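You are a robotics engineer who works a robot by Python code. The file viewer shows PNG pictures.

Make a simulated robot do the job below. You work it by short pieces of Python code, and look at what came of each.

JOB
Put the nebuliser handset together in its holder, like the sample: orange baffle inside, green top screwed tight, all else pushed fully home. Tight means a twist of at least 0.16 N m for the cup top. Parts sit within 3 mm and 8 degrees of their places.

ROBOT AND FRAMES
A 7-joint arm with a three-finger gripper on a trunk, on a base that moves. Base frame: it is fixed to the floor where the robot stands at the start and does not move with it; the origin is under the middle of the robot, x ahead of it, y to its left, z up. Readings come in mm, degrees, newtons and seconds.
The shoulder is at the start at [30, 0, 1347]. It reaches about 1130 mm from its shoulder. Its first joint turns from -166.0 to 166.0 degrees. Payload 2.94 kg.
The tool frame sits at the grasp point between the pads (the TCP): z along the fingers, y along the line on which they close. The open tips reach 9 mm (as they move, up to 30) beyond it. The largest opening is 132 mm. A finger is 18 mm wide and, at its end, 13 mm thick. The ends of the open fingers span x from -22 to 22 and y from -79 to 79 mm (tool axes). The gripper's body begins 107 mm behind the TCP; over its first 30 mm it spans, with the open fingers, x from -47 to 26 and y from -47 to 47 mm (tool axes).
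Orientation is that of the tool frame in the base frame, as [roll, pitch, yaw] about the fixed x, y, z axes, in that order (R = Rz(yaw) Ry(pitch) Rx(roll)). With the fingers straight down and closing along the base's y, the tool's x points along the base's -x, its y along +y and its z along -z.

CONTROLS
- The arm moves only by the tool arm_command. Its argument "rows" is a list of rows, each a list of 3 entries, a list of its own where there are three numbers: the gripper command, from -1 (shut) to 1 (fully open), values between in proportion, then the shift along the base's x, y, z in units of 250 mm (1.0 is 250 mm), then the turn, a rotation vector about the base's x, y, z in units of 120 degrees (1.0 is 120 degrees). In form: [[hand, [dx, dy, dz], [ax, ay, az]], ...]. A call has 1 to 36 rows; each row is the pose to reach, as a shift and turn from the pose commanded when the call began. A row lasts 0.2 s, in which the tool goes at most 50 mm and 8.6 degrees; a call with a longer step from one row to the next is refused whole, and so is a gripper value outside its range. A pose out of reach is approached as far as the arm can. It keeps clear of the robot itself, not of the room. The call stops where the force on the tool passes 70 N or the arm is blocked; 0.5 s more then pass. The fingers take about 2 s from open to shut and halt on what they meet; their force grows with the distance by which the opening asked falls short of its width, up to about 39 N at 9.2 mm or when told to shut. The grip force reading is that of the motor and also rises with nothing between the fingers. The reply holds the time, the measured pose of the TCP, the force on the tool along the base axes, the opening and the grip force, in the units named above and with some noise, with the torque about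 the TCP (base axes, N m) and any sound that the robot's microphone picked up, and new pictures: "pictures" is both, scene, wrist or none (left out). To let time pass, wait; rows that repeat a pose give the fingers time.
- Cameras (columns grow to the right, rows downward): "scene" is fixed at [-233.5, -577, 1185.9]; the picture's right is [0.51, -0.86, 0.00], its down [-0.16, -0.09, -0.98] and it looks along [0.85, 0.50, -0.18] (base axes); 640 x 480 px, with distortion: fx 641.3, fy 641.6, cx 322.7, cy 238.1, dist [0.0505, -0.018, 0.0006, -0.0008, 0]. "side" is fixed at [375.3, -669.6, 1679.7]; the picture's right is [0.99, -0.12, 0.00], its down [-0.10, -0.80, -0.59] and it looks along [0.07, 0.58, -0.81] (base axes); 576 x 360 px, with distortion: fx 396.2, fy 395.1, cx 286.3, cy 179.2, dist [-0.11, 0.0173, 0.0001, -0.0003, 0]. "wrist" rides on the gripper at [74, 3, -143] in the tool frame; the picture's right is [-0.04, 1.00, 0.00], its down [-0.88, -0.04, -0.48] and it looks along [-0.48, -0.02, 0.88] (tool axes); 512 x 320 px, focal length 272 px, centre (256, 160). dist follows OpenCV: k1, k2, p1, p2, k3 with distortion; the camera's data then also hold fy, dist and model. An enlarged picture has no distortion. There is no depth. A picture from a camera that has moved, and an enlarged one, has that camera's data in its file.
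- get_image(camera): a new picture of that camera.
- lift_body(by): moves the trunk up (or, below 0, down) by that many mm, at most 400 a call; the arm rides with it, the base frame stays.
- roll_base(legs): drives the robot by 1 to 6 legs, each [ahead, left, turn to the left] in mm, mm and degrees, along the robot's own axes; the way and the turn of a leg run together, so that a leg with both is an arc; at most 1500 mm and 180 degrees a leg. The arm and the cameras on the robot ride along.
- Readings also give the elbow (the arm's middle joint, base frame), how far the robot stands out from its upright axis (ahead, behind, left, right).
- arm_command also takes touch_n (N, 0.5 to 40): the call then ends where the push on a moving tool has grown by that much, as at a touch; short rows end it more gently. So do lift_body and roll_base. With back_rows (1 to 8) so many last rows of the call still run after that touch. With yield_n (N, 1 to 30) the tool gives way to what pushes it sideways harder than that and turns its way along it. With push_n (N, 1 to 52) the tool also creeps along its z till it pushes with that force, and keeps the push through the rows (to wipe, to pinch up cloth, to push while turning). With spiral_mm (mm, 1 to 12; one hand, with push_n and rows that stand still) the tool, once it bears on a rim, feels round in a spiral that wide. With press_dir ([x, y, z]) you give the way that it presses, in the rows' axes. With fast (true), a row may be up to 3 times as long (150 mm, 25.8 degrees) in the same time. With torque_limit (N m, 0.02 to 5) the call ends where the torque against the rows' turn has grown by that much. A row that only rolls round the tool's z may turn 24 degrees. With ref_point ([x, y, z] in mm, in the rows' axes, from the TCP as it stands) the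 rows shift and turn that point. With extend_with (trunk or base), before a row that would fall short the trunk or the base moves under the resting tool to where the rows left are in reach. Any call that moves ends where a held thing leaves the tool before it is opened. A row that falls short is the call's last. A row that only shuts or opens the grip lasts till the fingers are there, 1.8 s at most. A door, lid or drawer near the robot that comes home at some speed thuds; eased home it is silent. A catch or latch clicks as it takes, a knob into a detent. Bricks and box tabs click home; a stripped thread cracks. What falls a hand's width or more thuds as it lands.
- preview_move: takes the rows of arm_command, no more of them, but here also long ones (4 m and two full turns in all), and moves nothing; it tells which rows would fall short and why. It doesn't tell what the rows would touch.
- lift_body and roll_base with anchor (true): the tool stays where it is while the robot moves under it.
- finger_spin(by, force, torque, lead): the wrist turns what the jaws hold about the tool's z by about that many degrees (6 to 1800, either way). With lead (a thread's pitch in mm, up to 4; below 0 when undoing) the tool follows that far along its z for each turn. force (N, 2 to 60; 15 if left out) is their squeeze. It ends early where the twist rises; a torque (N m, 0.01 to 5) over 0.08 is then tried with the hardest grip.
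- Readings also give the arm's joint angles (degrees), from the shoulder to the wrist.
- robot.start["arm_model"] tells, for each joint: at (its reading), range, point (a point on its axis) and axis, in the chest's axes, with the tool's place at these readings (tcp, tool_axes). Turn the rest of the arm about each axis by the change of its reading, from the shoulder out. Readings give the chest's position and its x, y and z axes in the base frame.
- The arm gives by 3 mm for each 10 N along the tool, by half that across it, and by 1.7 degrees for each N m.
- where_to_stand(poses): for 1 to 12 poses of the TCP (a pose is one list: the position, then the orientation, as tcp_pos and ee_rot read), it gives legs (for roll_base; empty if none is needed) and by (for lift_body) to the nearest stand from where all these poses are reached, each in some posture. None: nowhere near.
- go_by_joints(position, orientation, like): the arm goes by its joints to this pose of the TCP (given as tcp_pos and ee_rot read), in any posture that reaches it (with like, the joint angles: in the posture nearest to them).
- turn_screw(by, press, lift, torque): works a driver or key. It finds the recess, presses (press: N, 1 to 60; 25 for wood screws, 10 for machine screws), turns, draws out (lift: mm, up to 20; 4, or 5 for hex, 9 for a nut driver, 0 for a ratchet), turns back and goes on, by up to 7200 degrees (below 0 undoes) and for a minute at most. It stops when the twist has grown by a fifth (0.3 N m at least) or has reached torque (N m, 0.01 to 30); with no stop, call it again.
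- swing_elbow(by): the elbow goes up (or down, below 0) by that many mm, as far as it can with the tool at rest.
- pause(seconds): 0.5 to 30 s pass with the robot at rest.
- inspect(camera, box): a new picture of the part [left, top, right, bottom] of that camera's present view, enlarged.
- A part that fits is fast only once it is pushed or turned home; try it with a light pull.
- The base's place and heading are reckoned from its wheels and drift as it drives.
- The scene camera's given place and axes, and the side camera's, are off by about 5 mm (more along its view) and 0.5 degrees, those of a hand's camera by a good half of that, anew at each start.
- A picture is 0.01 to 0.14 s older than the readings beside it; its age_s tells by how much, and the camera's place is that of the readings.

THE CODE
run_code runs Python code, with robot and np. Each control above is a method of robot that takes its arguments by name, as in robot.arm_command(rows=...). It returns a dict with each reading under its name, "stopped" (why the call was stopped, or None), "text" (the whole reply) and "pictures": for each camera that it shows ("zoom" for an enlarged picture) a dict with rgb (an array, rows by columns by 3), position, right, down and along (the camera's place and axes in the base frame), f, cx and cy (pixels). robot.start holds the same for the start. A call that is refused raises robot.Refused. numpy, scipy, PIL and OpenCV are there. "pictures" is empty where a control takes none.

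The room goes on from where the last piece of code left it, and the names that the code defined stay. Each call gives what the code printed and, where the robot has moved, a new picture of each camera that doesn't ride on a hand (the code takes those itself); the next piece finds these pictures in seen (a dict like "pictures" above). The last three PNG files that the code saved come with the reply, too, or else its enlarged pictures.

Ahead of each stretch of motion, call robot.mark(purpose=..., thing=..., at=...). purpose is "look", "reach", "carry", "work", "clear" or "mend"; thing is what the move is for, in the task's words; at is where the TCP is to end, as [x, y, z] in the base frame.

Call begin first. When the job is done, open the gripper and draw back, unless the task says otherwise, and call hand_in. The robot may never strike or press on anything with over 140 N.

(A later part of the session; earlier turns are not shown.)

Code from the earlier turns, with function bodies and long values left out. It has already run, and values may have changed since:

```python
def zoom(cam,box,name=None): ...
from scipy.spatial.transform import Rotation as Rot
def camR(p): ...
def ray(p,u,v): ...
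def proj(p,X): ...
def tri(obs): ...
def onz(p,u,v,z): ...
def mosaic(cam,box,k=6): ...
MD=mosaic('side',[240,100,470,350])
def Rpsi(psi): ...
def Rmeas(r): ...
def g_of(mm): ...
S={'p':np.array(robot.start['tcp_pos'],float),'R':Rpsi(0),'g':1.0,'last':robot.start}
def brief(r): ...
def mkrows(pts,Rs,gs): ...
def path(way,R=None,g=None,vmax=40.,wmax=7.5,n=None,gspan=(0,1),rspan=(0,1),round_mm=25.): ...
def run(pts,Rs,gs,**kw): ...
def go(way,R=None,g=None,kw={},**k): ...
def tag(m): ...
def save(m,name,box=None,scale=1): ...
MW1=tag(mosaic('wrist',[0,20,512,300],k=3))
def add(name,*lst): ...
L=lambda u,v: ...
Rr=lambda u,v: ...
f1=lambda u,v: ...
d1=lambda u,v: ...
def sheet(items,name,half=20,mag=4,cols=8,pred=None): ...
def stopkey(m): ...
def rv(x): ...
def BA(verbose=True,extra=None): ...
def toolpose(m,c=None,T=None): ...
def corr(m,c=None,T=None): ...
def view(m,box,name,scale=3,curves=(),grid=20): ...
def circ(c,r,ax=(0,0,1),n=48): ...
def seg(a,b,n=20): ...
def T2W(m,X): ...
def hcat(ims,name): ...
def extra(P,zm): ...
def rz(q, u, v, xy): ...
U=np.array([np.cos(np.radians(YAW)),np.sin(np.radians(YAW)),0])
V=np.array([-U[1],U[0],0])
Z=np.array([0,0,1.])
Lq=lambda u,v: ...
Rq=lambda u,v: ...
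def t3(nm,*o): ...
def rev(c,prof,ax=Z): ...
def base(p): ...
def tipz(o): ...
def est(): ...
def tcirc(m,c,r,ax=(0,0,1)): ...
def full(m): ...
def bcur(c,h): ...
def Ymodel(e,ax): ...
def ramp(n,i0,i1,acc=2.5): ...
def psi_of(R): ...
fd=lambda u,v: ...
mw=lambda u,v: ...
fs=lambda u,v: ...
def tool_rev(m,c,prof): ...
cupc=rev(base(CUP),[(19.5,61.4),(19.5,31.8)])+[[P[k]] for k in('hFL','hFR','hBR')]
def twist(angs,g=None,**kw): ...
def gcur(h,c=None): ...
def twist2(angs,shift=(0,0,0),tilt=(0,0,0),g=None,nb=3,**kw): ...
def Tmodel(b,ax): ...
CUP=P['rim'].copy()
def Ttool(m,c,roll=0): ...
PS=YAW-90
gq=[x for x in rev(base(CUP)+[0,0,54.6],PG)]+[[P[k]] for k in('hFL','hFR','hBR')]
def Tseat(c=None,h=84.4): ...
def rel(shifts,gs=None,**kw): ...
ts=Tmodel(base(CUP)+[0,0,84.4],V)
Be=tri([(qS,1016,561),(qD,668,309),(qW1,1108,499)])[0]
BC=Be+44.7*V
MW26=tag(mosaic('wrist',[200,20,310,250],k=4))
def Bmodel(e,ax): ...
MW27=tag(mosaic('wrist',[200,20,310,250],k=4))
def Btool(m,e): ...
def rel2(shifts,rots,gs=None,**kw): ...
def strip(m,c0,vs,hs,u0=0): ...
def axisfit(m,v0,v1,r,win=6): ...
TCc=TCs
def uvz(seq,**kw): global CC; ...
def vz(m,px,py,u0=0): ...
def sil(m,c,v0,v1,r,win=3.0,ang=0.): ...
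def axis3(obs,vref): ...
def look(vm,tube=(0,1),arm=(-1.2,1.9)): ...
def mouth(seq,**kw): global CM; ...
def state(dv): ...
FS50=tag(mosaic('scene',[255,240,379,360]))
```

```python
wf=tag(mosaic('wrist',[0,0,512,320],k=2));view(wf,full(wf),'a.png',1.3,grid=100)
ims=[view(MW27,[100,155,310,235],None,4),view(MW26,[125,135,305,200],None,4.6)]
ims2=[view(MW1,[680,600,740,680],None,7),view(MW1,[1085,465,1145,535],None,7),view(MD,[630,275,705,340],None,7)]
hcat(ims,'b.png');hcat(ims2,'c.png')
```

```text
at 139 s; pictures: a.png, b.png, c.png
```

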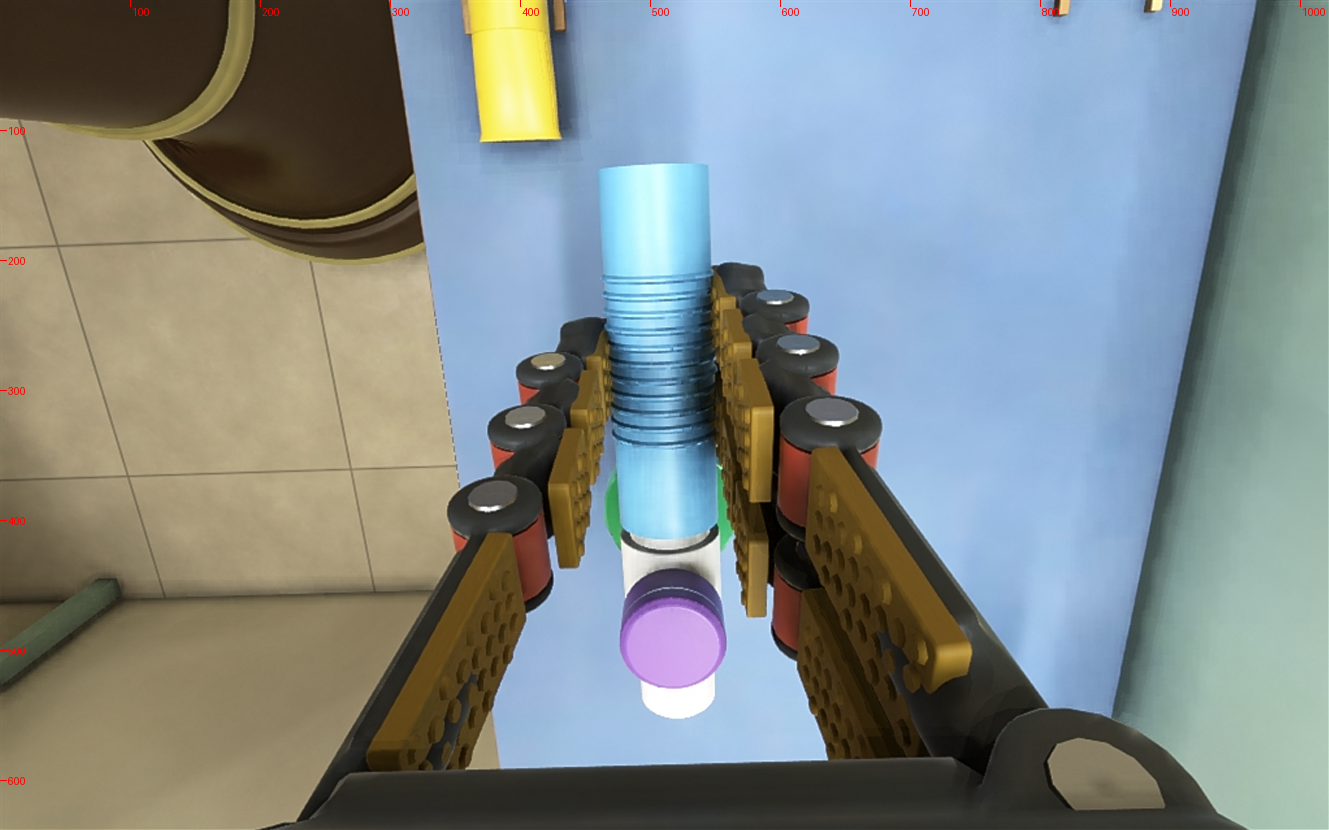

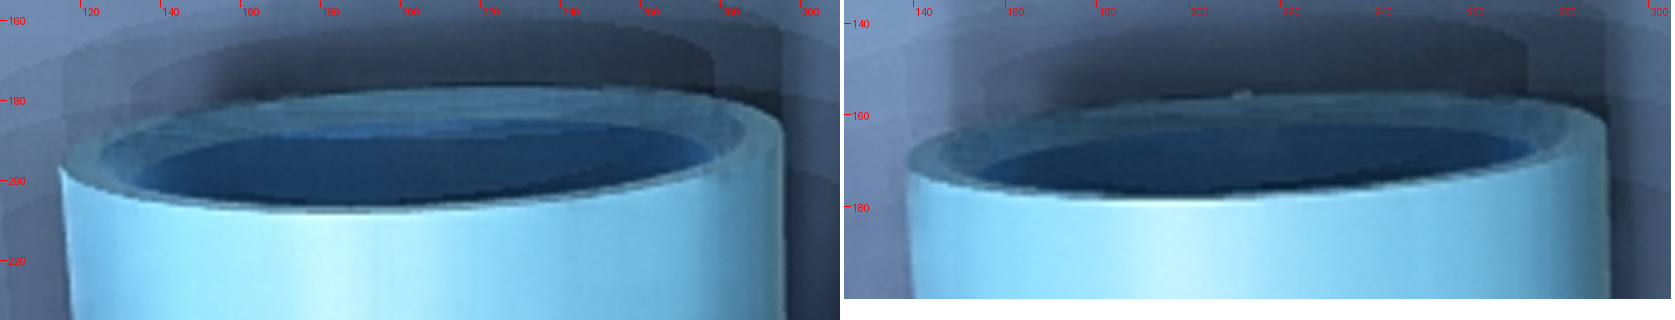

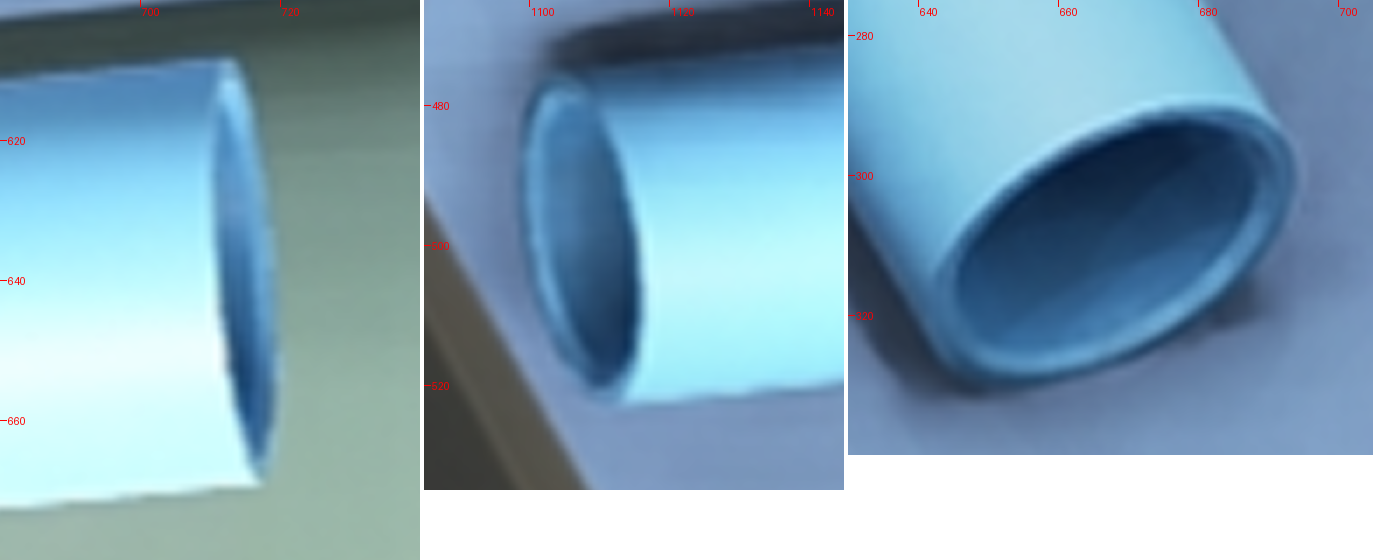

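```python
robot.mark(purpose='mend',thing='blue tube',at=list(BC-6.5*V+[0,0,24]))
r=mouth([[-0.3,26,1.1,-2.2],[-0.3,31,1.2,-1.5],[-0.3,37,1.3,-0.7],[-0.3,44,1.3,0],[0,52,1.5,0]])
w=est();p0=S['p'].copy();Rt=rv(U*12.5)*Rpsi(PS)
BC2=BC-0.6*V
tgt=BC2-6.5*V+[0,0,20.2+10]
r=go([p0+25*V+10*U+[0,0,-3],tgt+[-5,-8,45],tgt],Rt,round_mm=40,n=12)
w=est()
MW51=tag(mosaic('wrist',[190,20,320,250],k=4))
FS51=tag(mosaic('scene',[215,262,322,342]))
cb=Bmodel(Be-0.6*V,V)
hcat([view(MW51,full(MW51),None,1.0,cb,grid=100),view(FS51,[60,0,560,400],None,2.2,cb,grid=50)],'a.png')
```

```text
{'time': 140.9, 'tcp_pos': [483.4, -83.9, 995.5], 'ee_rot': [-179.9, -12.5, 102.8], 'wrist_force': [-0.6, 0.1, -0.1], 'wrist_torque': [-0.01, 0.0, -0.01], 'opening': 25.8, 'grasp_force': 39.1, 'stopped': None}
[]
est [482.49 -83.74 994.71] tilt(x,y) [12.08  2.86] psi -77.19
{'time': 143.7, 'tcp_pos': [623.1, 22.5, 906.5], 'ee_rot': [-179.9, -12.5, 102.8], 'wrist_force': [0.3, -0.4, -0.4], 'wrist_torque': [-0.02, -0.01, 0.01], 'opening': 25.8, 'grasp_force': 38.6, 'stopped': None}
est [622.55  21.   906.03] tilt(x,y) [12.03  2.83] psi -77.15
at 144 s; pictures: scene, side, a.png
```

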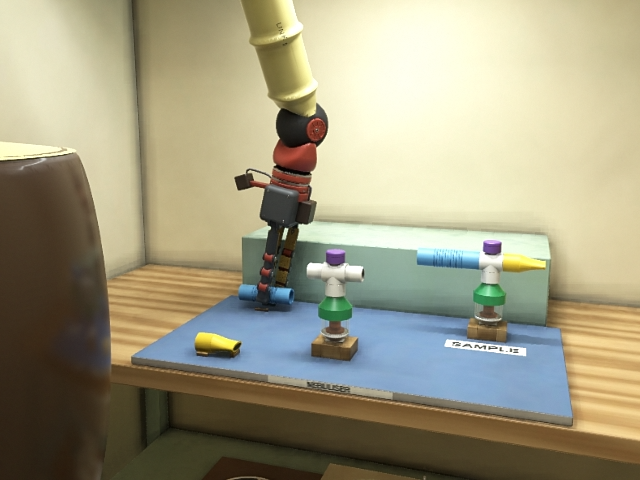

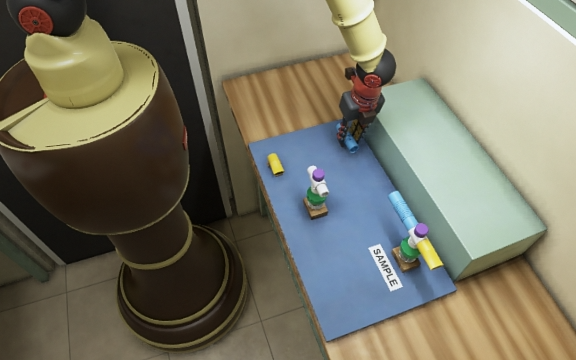

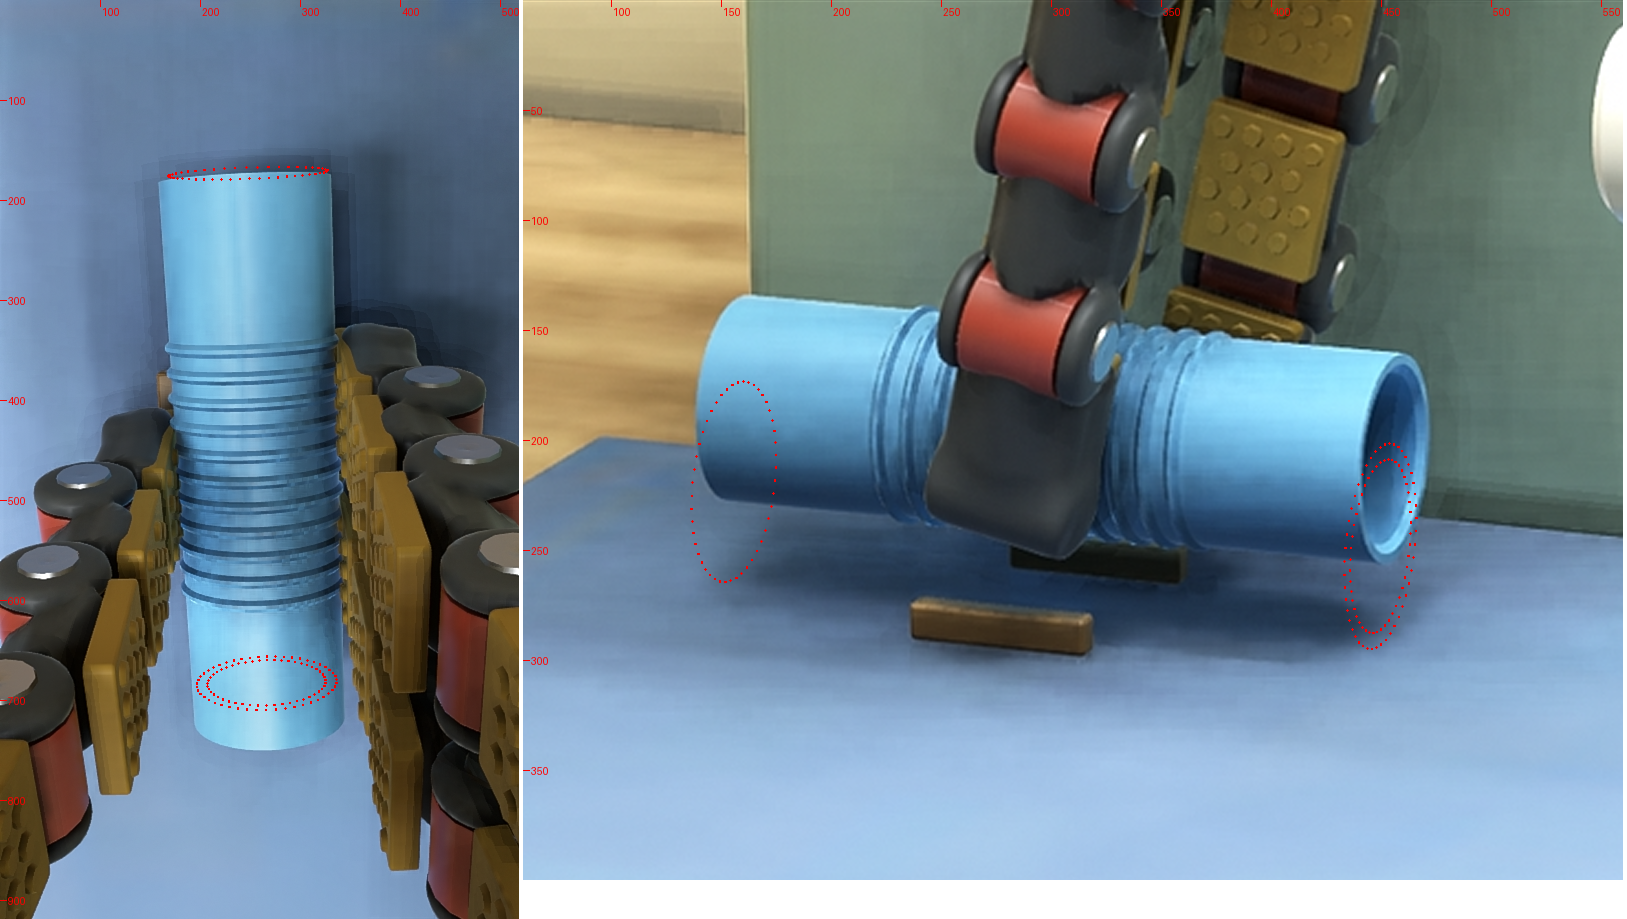

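```python
r=rel([V*1.0*f-Z*d for f,d in((0.5,2.5),(1,5),(1,7),(1,8.7))],touch_n=3)
r=rel([[0,0,0],[0,0,2]],[g_of(40),g_of(42)])
w=est();p0=S['p'].copy();R0=S['R']
TC2=TCc-0.5*V
robot.mark(purpose='mend',thing='T-piece',at=list(TC2+[0,0,19.7]))
n=27
pts,Rs,gs=path([p0-6*V+[0,0,45],[585,-20,1060],TC2+[8,20,85],TC2+[0,0,68]],Rpsi(PS),g_of(46),round_mm=50,n=n)
fr=ramp(n,3,n,acc=2.0);ft=ramp(n,2,12,acc=3)
Rs=[Rot.from_euler('z',180*a,degrees=True)*rv(U*12.3*(1-b))*Rpsi(PS) for a,b in zip(fr,ft)]
print(max(np.degrees((Rs[i+1]*Rs[i].inv()).magnitude()) for i in range(n-1)))
pv=robot.preview_move(rows=mkrows(pts,Rs,gs));print(pv['text'])
r=run(pts,Rs,gs);print(r['text'])
w=est()
MW52=tag(mosaic('wrist',[190,30,320,210],k=4))
FS52=tag(mosaic('scene',[215,262,322,342]))
ts2=Tmodel(base(CUP)-0.5*V+[0,0,84.4],V)
hcat([view(MW52,full(MW52),None,1.3,ts2+[(T2W(MW52,seg([0,0,0],[0,0,80])),'cyan')],grid=100),view(FS52,[60,100,560,400],None,1.8,cb,grid=50)],'a.png')
```

```text
{'time': 145.2, 'tcp_pos': [622.4, 22.9, 897.7], 'ee_rot': [-179.9, -12.5, 102.8], 'wrist_force': [-0.2, 0.1, -0.7], 'wrist_torque': [-0.01, -0.02, 0.03], 'opening': 25.8, 'grasp_force': 38.9, 'stopped': "stopped in row 4: the force on the tool changed by as much as was asked; the commanded pose now lies on the row's line, as far along as the tool got"}
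["stopped in row 4: the force on the tool changed by as much as was asked; the commanded pose now lies on the row's line, as far along as the tool got"]
{'time': 147.8, 'tcp_pos': [621.3, 22.6, 901.2], 'ee_rot': [-179.6, -12.3, 102.7], 'wrist_force': [0.7, -0.3, -1.1], 'wrist_torque': [0.02, -0.01, -0.01], 'opening': 41.7, 'grasp_force': 0.1, 'stopped': None}
[]
est [620.85  22.11 900.25] tilt(x,y) [11.82  3.1 ] psi -77.13
7.975454019128753
every row is in reach
{'time': 154.6, 'tcp_pos': [503.7, -170.1, 1044.5], 'ee_rot': [179.4, -0.2, -77.3], 'wrist_force': [0.6, -0.5, -0.4], 'wrist_torque': [0.02, 0.03, 0.0], 'opening': 44.7, 'grasp_force': 0.2, 'stopped': None}
time: 154.6
tcp_pos: [503.7, -170.1, 1044.5]
ee_rot: [179.4, -0.2, -77.3]
wrist_force: [0.6, -0.5, -0.4]
wrist_torque: [0.02, 0.03, 0.0]
opening: 44.7
grasp_force: 0.2
joint angles: [19.8, 15.3, 39.6, 96.6, -0.8, 28.8, -121.7]
elbow: [279.9, -89.1, 1660.2]
joints allow a turn about the tool's z of: [290.0, -50.0]
trunk travel left (down, up): [-411.0, 129.0]
robot x, y, heading: [2.2, -3.3, 0.1]
stands out: [568.0, 270.0, 270.0, 270.0]
chest position: [6.7, -0.5, 1346.0]
chest axes: [[1.0, 0.0, -0.0043], [0.0, 1.0, 0.0005], [0.0043, -0.0005, 1.0]]
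est [ 503.03 -169.98 1044.5 ] tilt(x,y) [-0.29  0.5 ] psi 102.59
at 155 s; pictures: scene, side, a.png
```

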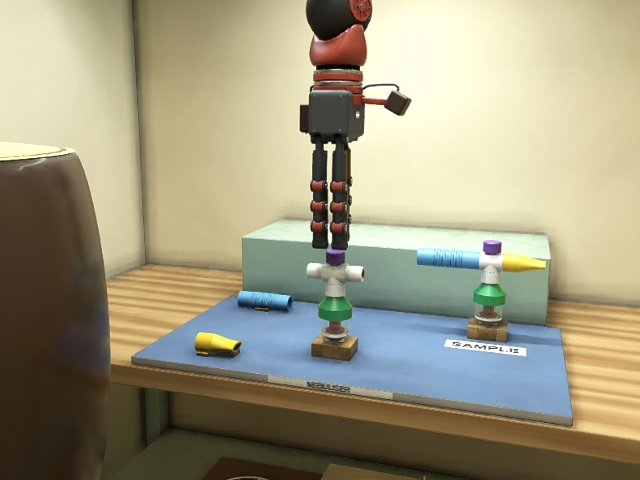

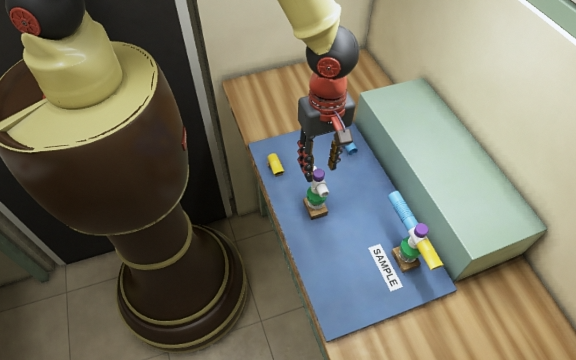

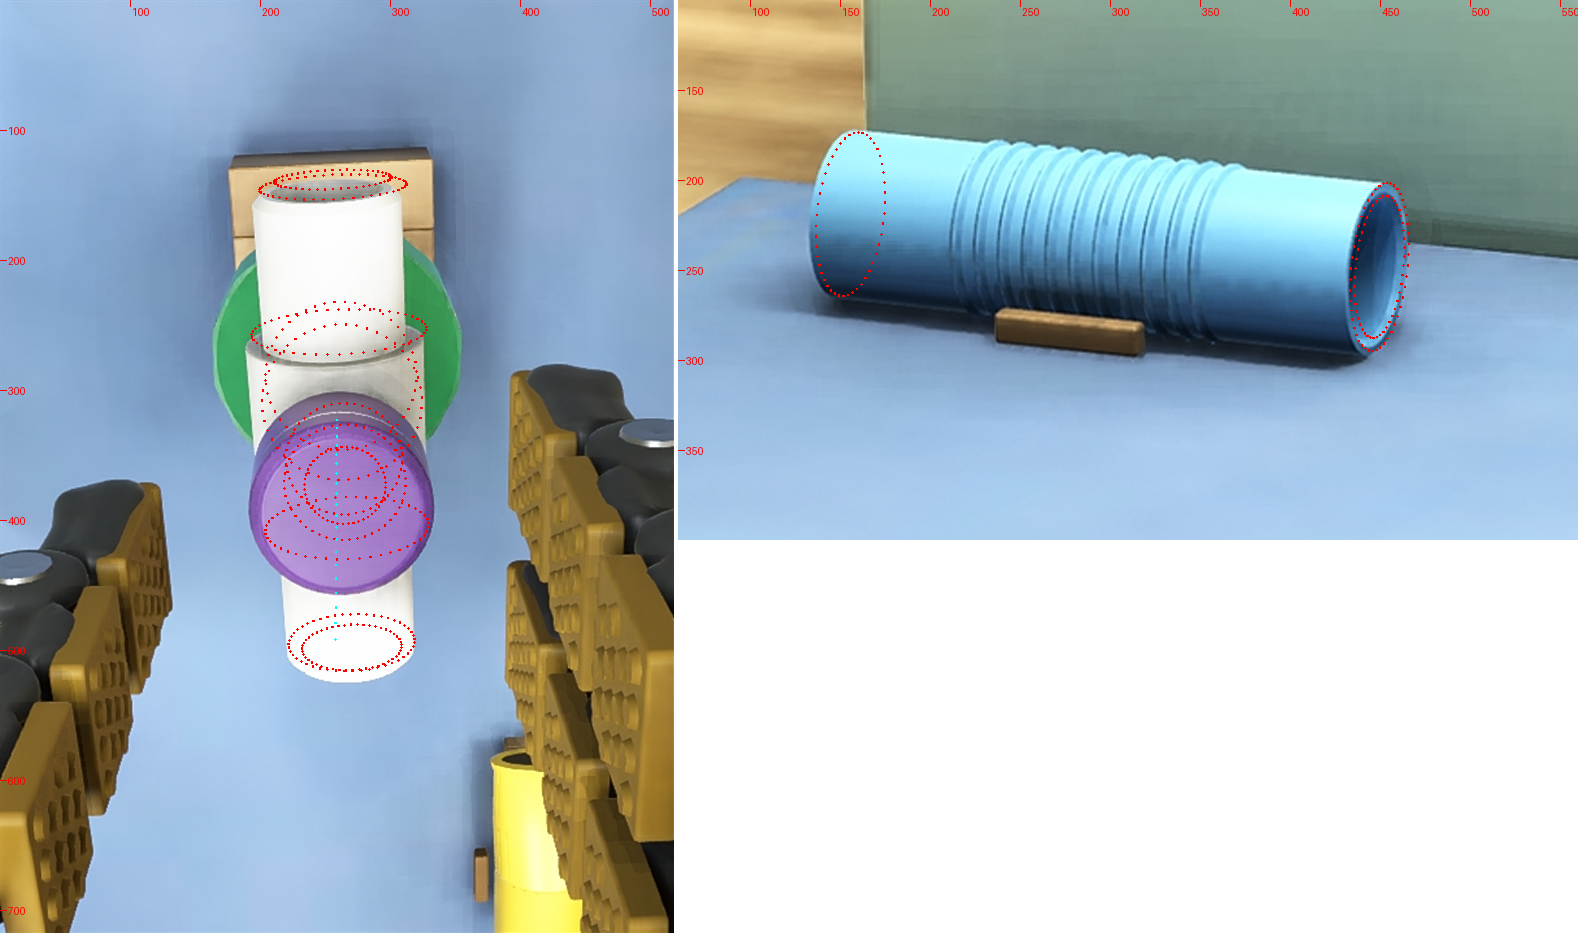

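```python
PS2=PS+180
tgt=np.array([S['p'][0],S['p'][1],995.2])-1.2*U-0.2*V
pts,Rs,gs=path([[tgt[0],tgt[1],1032],tgt],Rpsi(PS2),g_of(42),n=6,round_mm=6)
pts+=[tgt]*3+[tgt+[0,0,2],tgt+[0,0,5]];Rs+=[Rs[-1]]*5;gs+=[g_of(30),g_of(14),g_of(14),g_of(14),g_of(14)]
r=run(pts,Rs,gs);print([l for l in r['text'].split('\n') if 'heard' in l])
w=est()
FS53=tag(mosaic('scene',[282,240,389,360]))
MW53=tag(mosaic('wrist',[190,40,320,210],k=4))
hcat([view(FS53,[120,0,520,700],None,1.5,ts2+gq+cupc,grid=50),view(MW53,full(MW53),None,1.5,Ttool(MW53,[0,0,19.3]),grid=100)],'a.png')
```

```text
{'time': 158.3, 'tcp_pos': [500.9, -171.3, 999.9], 'ee_rot': [-180.0, 0.4, -77.4], 'wrist_force': [-0.4, -0.6, -1.6], 'wrist_torque': [-0.03, 0.01, -0.03], 'opening': 25.6, 'grasp_force': 38.8, 'stopped': None}
[]
est [ 500.83 -171.07  999.34] tilt(x,y) [0.39 0.08] psi 102.56
at 158 s; pictures: scene, side, a.png
```

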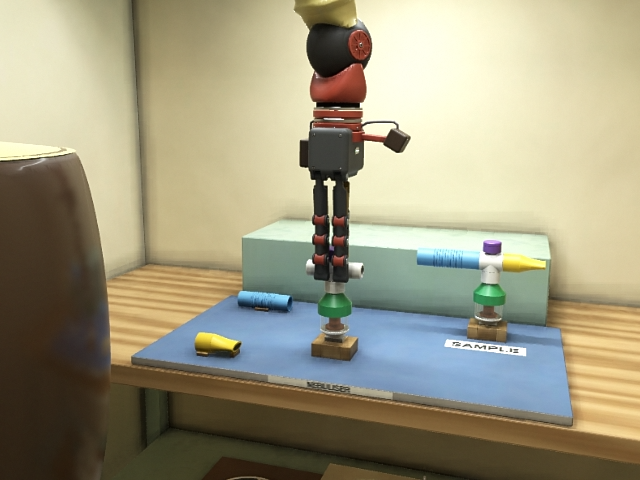

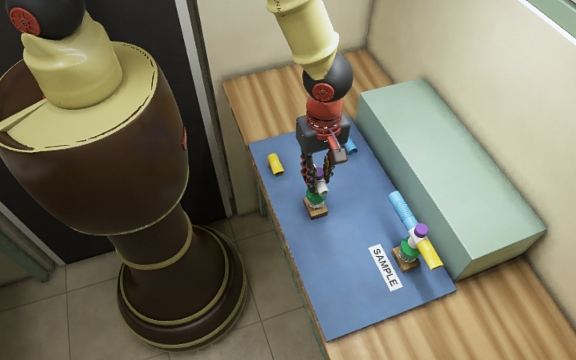

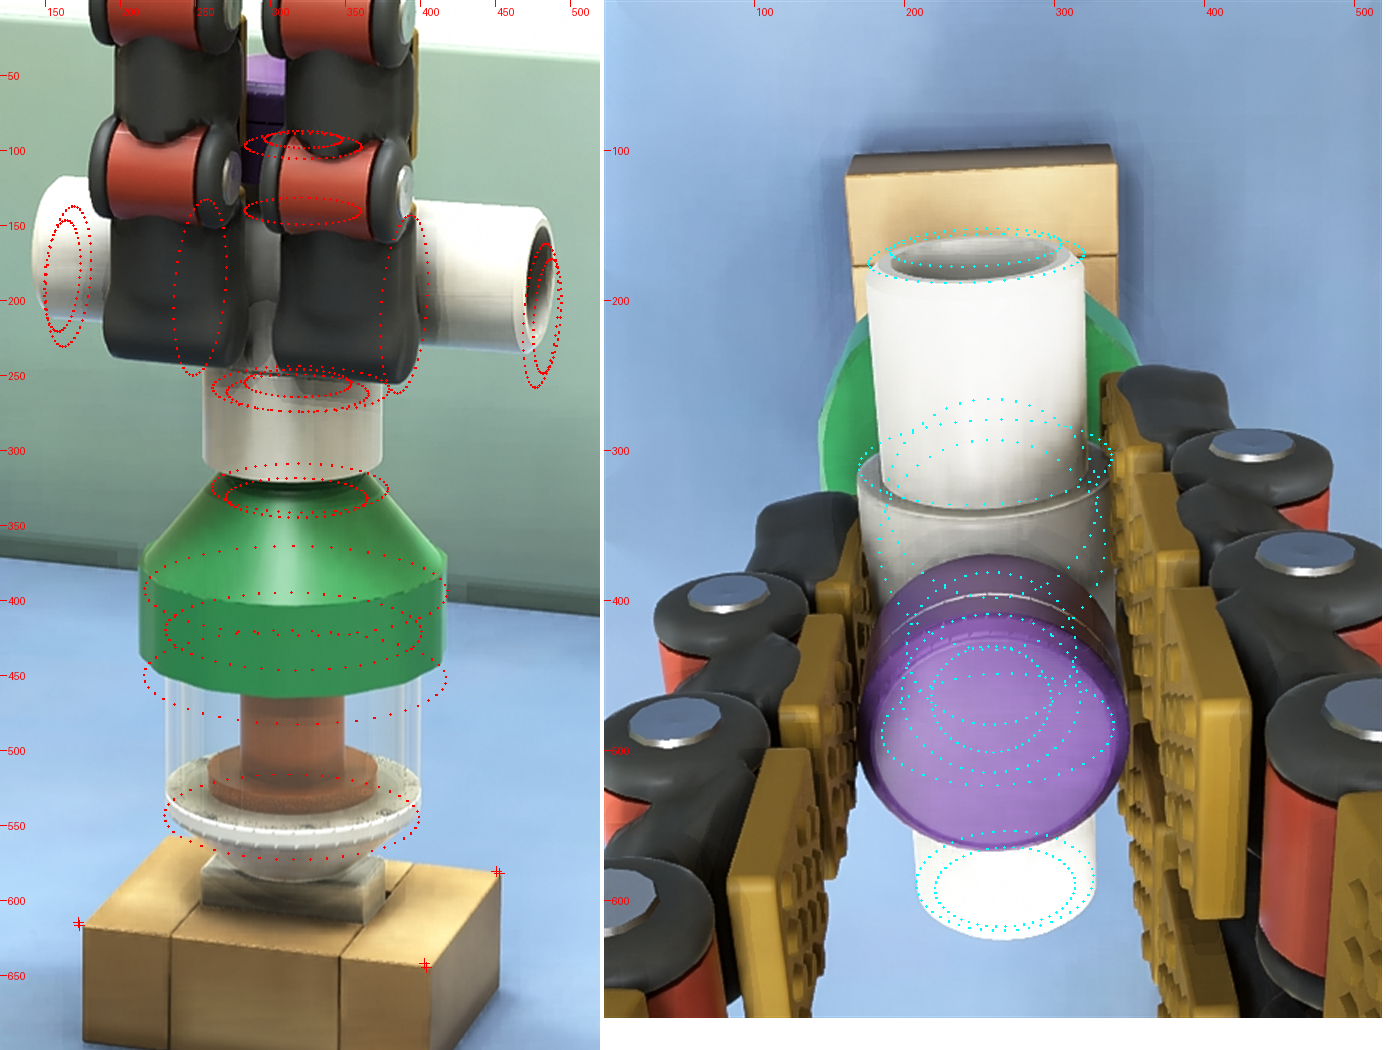

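```python
import inspect as _i
print(S.keys() if isinstance(S,dict) else S.__dict__)
a=robot.get_image(camera='scene'); b=robot.get_image(camera='side'); c=robot.get_image(camera='wrist')
from PIL import Image
Image.fromarray(a['pictures']['scene']['rgb']).resize((1280,960)).save('a.png')
Image.fromarray(b['pictures']['side']['rgb']).resize((1152,720)).save('b.png')
Image.fromarray(c['pictures']['wrist']['rgb']).resize((1024,640)).save('c.png')
print(c['text'])
```

```text
dict_keys(['p', 'R', 'g', 'last'])
taken
at 158 s; pictures: a.png, b.png, c.png
```

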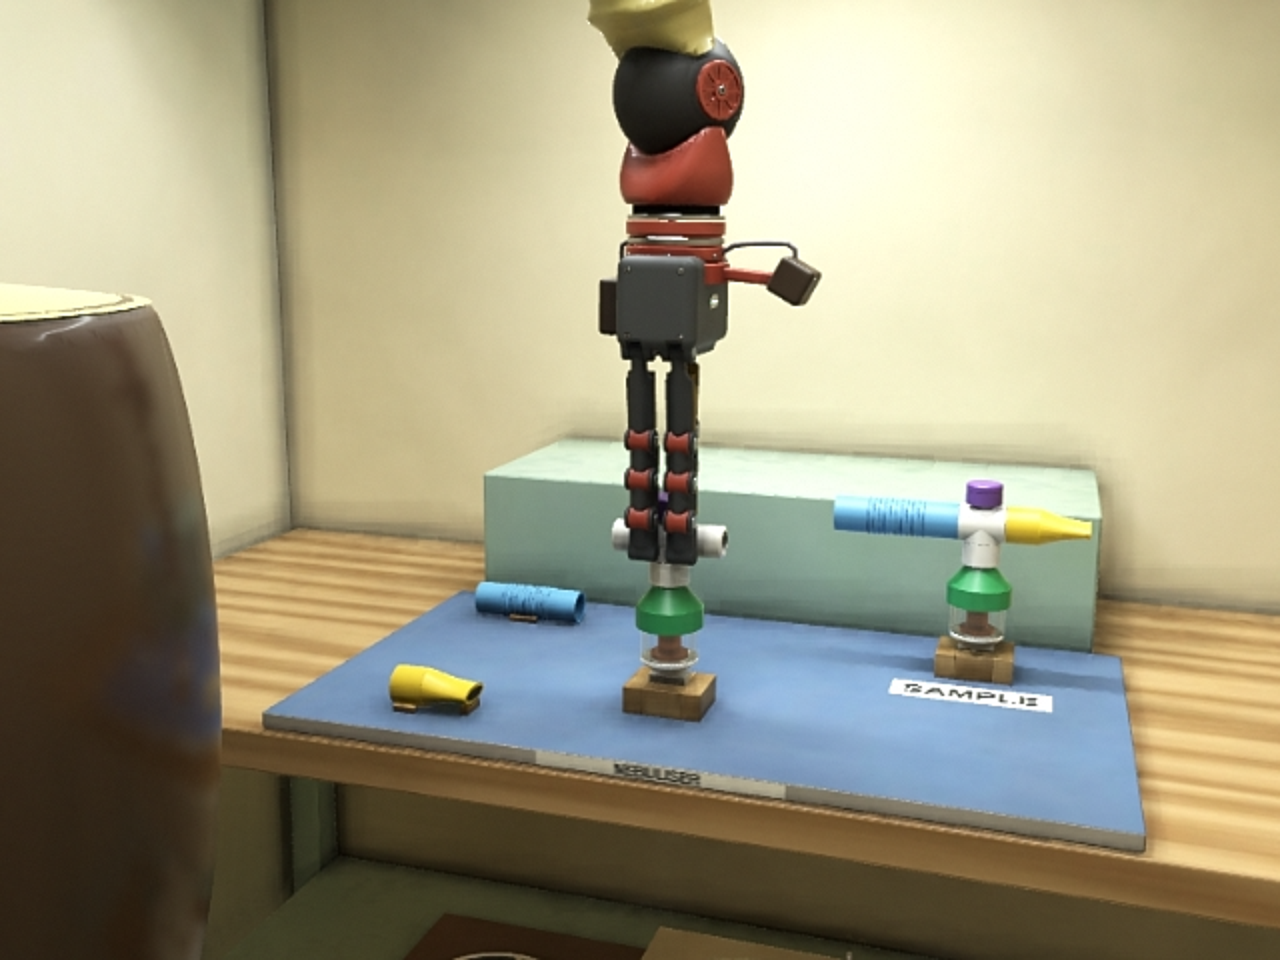

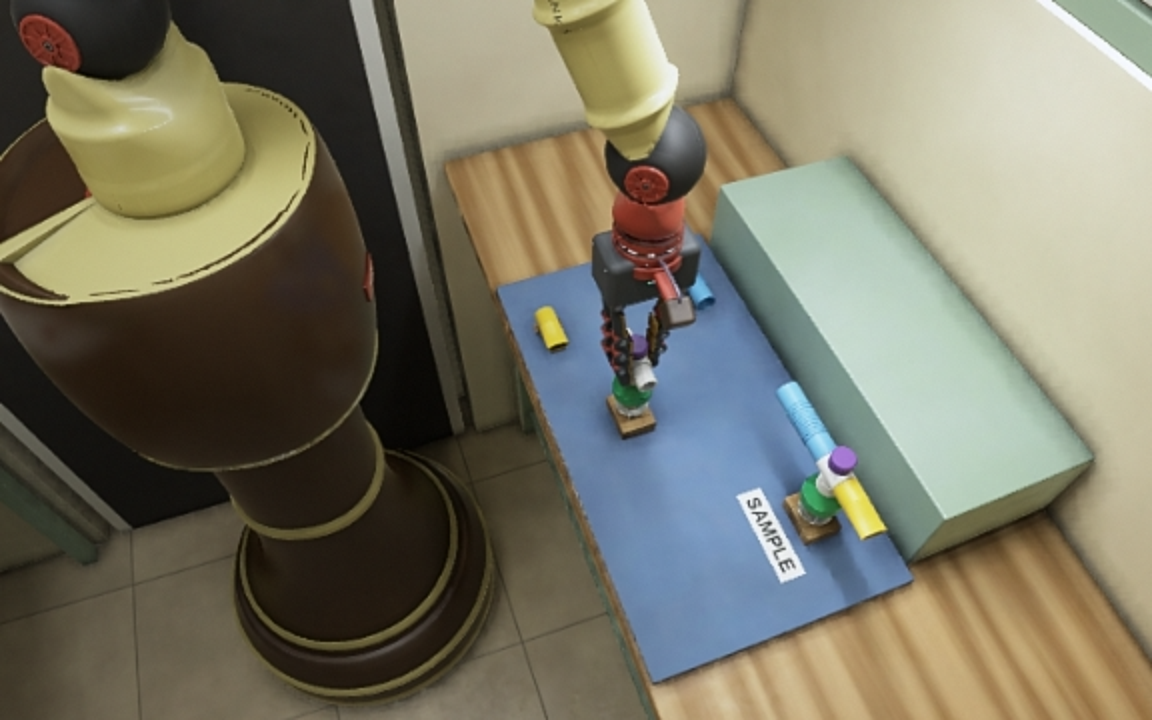

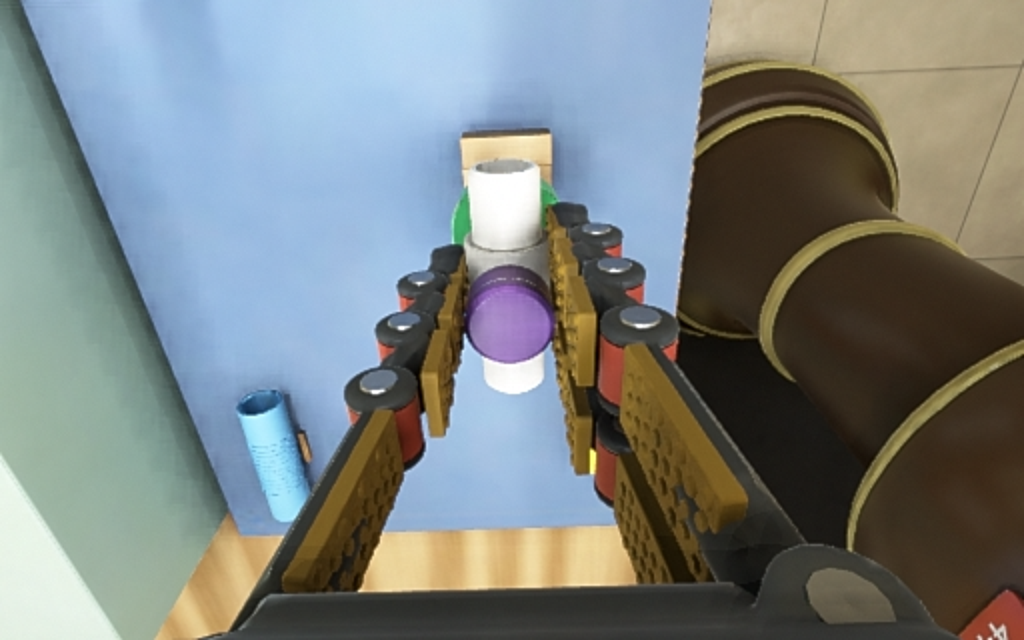

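```python
b=tag(mosaic('scene',[285,240,391,365]))
s_=tag(mosaic('scene',[410,232,550,350]))
hcat([view(b,full(b),None,1.3,grid=50),view(s_,full(s_),None,1.3,grid=50)],'a.png')
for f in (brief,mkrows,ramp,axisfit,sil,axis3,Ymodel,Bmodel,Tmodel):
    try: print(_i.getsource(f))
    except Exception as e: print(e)
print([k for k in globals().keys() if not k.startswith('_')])
```

```text
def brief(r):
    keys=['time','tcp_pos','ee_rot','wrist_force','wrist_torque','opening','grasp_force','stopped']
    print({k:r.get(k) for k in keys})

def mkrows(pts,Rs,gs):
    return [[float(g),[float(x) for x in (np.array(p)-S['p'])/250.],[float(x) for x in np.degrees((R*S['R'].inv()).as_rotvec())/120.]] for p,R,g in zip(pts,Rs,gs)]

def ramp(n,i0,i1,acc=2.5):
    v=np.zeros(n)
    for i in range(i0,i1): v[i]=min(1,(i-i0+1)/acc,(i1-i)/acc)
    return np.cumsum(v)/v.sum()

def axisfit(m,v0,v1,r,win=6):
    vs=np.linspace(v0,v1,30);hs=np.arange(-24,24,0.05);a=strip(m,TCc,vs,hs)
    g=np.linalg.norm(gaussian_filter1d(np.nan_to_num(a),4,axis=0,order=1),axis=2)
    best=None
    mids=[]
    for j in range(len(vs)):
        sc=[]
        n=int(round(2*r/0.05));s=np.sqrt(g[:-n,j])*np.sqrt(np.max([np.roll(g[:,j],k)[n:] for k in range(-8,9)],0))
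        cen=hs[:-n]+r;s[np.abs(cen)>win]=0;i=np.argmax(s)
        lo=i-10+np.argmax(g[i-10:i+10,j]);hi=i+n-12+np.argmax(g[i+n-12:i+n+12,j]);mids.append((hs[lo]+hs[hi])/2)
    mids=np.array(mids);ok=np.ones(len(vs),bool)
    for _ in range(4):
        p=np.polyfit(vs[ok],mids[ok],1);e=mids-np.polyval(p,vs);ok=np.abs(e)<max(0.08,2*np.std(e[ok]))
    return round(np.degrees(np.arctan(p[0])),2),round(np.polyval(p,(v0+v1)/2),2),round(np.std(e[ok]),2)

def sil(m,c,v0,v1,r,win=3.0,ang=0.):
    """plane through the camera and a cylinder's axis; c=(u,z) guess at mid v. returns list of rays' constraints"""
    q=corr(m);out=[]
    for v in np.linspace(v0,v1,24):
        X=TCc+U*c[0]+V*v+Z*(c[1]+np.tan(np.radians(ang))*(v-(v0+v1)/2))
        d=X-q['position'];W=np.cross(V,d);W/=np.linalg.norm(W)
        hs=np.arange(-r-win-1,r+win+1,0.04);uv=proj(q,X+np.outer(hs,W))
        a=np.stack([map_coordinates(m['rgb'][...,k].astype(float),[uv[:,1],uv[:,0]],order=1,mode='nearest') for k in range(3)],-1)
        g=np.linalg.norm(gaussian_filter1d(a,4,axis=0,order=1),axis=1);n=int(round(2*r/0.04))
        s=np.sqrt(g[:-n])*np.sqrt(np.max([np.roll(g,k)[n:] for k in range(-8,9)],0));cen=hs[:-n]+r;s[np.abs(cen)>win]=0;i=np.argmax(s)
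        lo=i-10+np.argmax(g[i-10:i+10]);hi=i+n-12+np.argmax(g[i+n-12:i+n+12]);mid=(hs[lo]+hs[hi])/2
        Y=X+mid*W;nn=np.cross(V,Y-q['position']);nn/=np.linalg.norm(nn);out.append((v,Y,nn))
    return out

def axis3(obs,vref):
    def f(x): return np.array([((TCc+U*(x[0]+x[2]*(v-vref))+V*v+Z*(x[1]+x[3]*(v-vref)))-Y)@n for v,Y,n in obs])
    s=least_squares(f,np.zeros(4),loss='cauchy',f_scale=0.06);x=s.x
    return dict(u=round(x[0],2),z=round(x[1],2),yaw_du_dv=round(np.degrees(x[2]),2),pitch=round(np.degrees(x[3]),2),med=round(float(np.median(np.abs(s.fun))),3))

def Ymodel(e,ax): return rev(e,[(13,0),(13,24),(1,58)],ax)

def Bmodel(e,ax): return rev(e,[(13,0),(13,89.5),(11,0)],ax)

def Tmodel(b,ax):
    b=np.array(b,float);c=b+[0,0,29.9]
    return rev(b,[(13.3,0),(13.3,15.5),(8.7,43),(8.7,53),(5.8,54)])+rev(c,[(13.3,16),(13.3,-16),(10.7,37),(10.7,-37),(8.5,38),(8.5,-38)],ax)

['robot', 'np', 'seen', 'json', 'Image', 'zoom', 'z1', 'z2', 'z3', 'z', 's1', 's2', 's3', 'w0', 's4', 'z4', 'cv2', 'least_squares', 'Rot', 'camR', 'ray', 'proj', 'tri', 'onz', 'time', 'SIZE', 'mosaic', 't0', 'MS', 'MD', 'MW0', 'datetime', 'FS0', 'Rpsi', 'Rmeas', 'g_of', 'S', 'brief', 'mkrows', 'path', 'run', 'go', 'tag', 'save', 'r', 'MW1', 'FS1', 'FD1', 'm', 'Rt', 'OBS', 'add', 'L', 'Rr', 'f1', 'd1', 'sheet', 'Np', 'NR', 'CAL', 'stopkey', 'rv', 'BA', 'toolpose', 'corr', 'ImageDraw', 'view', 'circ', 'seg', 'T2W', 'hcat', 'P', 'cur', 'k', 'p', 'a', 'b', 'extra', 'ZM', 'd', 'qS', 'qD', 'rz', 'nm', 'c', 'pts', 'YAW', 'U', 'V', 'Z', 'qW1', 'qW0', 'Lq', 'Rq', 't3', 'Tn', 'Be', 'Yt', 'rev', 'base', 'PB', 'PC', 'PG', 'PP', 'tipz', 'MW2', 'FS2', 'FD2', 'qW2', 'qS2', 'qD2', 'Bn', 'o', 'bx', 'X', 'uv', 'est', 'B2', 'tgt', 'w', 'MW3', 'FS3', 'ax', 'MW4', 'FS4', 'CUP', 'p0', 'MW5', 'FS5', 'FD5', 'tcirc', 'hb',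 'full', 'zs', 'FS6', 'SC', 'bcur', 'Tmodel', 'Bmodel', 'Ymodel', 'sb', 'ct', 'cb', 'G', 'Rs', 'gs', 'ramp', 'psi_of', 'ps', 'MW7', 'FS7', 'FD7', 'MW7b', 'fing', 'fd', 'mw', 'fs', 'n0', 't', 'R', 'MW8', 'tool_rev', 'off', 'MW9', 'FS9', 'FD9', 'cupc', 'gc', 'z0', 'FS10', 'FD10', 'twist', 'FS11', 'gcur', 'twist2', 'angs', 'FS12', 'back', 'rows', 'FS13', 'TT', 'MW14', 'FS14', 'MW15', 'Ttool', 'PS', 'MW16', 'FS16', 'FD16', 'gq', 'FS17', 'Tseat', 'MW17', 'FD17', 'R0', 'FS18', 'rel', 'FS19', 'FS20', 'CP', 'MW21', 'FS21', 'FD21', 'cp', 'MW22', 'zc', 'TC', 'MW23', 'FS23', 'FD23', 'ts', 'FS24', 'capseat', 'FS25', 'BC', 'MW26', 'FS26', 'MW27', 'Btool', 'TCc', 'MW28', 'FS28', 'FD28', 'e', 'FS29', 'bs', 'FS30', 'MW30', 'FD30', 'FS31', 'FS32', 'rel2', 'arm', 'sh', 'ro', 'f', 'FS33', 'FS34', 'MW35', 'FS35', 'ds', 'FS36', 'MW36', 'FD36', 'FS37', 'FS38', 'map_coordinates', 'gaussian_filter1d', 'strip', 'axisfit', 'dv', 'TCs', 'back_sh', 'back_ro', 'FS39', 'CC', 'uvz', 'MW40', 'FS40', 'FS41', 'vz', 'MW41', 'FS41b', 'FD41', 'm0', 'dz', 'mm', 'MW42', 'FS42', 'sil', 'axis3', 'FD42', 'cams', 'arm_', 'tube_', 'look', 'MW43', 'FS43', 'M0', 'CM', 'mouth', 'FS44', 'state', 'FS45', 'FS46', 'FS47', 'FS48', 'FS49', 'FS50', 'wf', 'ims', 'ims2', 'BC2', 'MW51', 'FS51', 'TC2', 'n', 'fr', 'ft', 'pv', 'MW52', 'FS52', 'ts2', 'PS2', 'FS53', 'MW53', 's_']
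at 158 s; pictures: a.png
```

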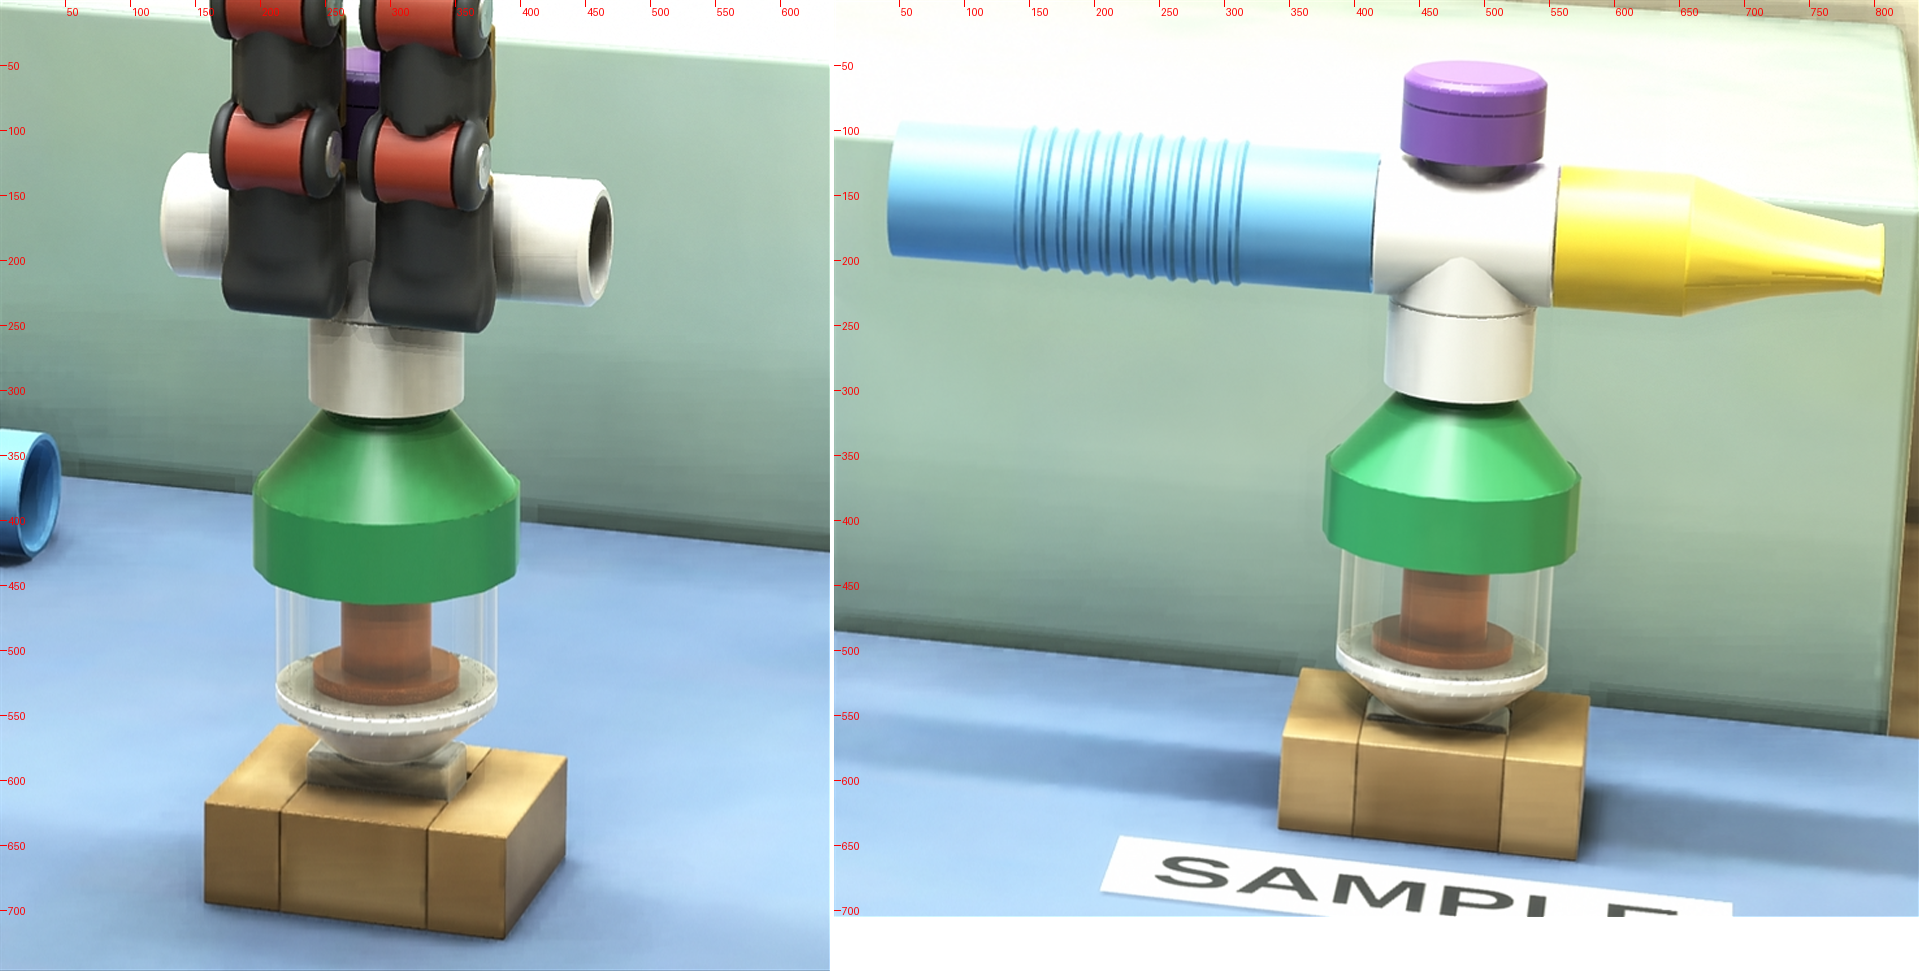

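```python
robot.mark(purpose='work',thing='T-piece',at=[500.8,-171.1,994.5])
r=rel([[0,0,0]]*5,push_n=20)
print(r['text'])
w=est()
b=tag(mosaic('scene',[285,240,391,365]))
view(b,full(b),'a.png',1.3,cupc,grid=50)
```

```text
{'time': 159.5, 'tcp_pos': [503.6, -171.8, 992.9], 'ee_rot': [179.9, 0.4, -77.4], 'wrist_force': [-2.3, 0.4, 20.9], 'wrist_torque': [0.08, 0.27, 0.02], 'opening': 25.6, 'grasp_force': 38.6, 'stopped': None}
['mean force: [-0.74, -0.19, 12.62]']
time: 159.5
tcp_pos: [503.6, -171.8, 992.9]
ee_rot: [179.9, 0.4, -77.4]
wrist_force: [-2.3, 0.4, 20.9]
mean force: [-0.74, -0.19, 12.62]
wrist_torque: [0.08, 0.27, 0.02]
opening: 25.6
grasp_force: 38.6
joint angles: [20.3, 20.6, 41.7, 93.6, 0.7, 24.2, -123.5]
elbow: [308.2, -103.2, 1624.3]
joints allow a turn about the tool's z of: [290.0, -50.0]
trunk travel left (down, up): [-411.0, 129.0]
robot x, y, heading: [2.2, -3.3, 0.1]
stands out: [567.0, 270.0, 270.0, 270.0]
chest position: [3.0, 0.6, 1346.6]
chest axes: [[1.0, 0.0, -0.0024], [0.0, 1.0, 0.0], [0.0024, 0.0, 1.0]]
est [ 502.8  -171.12  993.42] tilt(x,y) [0.36 0.14] psi 102.65
at 160 s; pictures: scene, side, a.png
```

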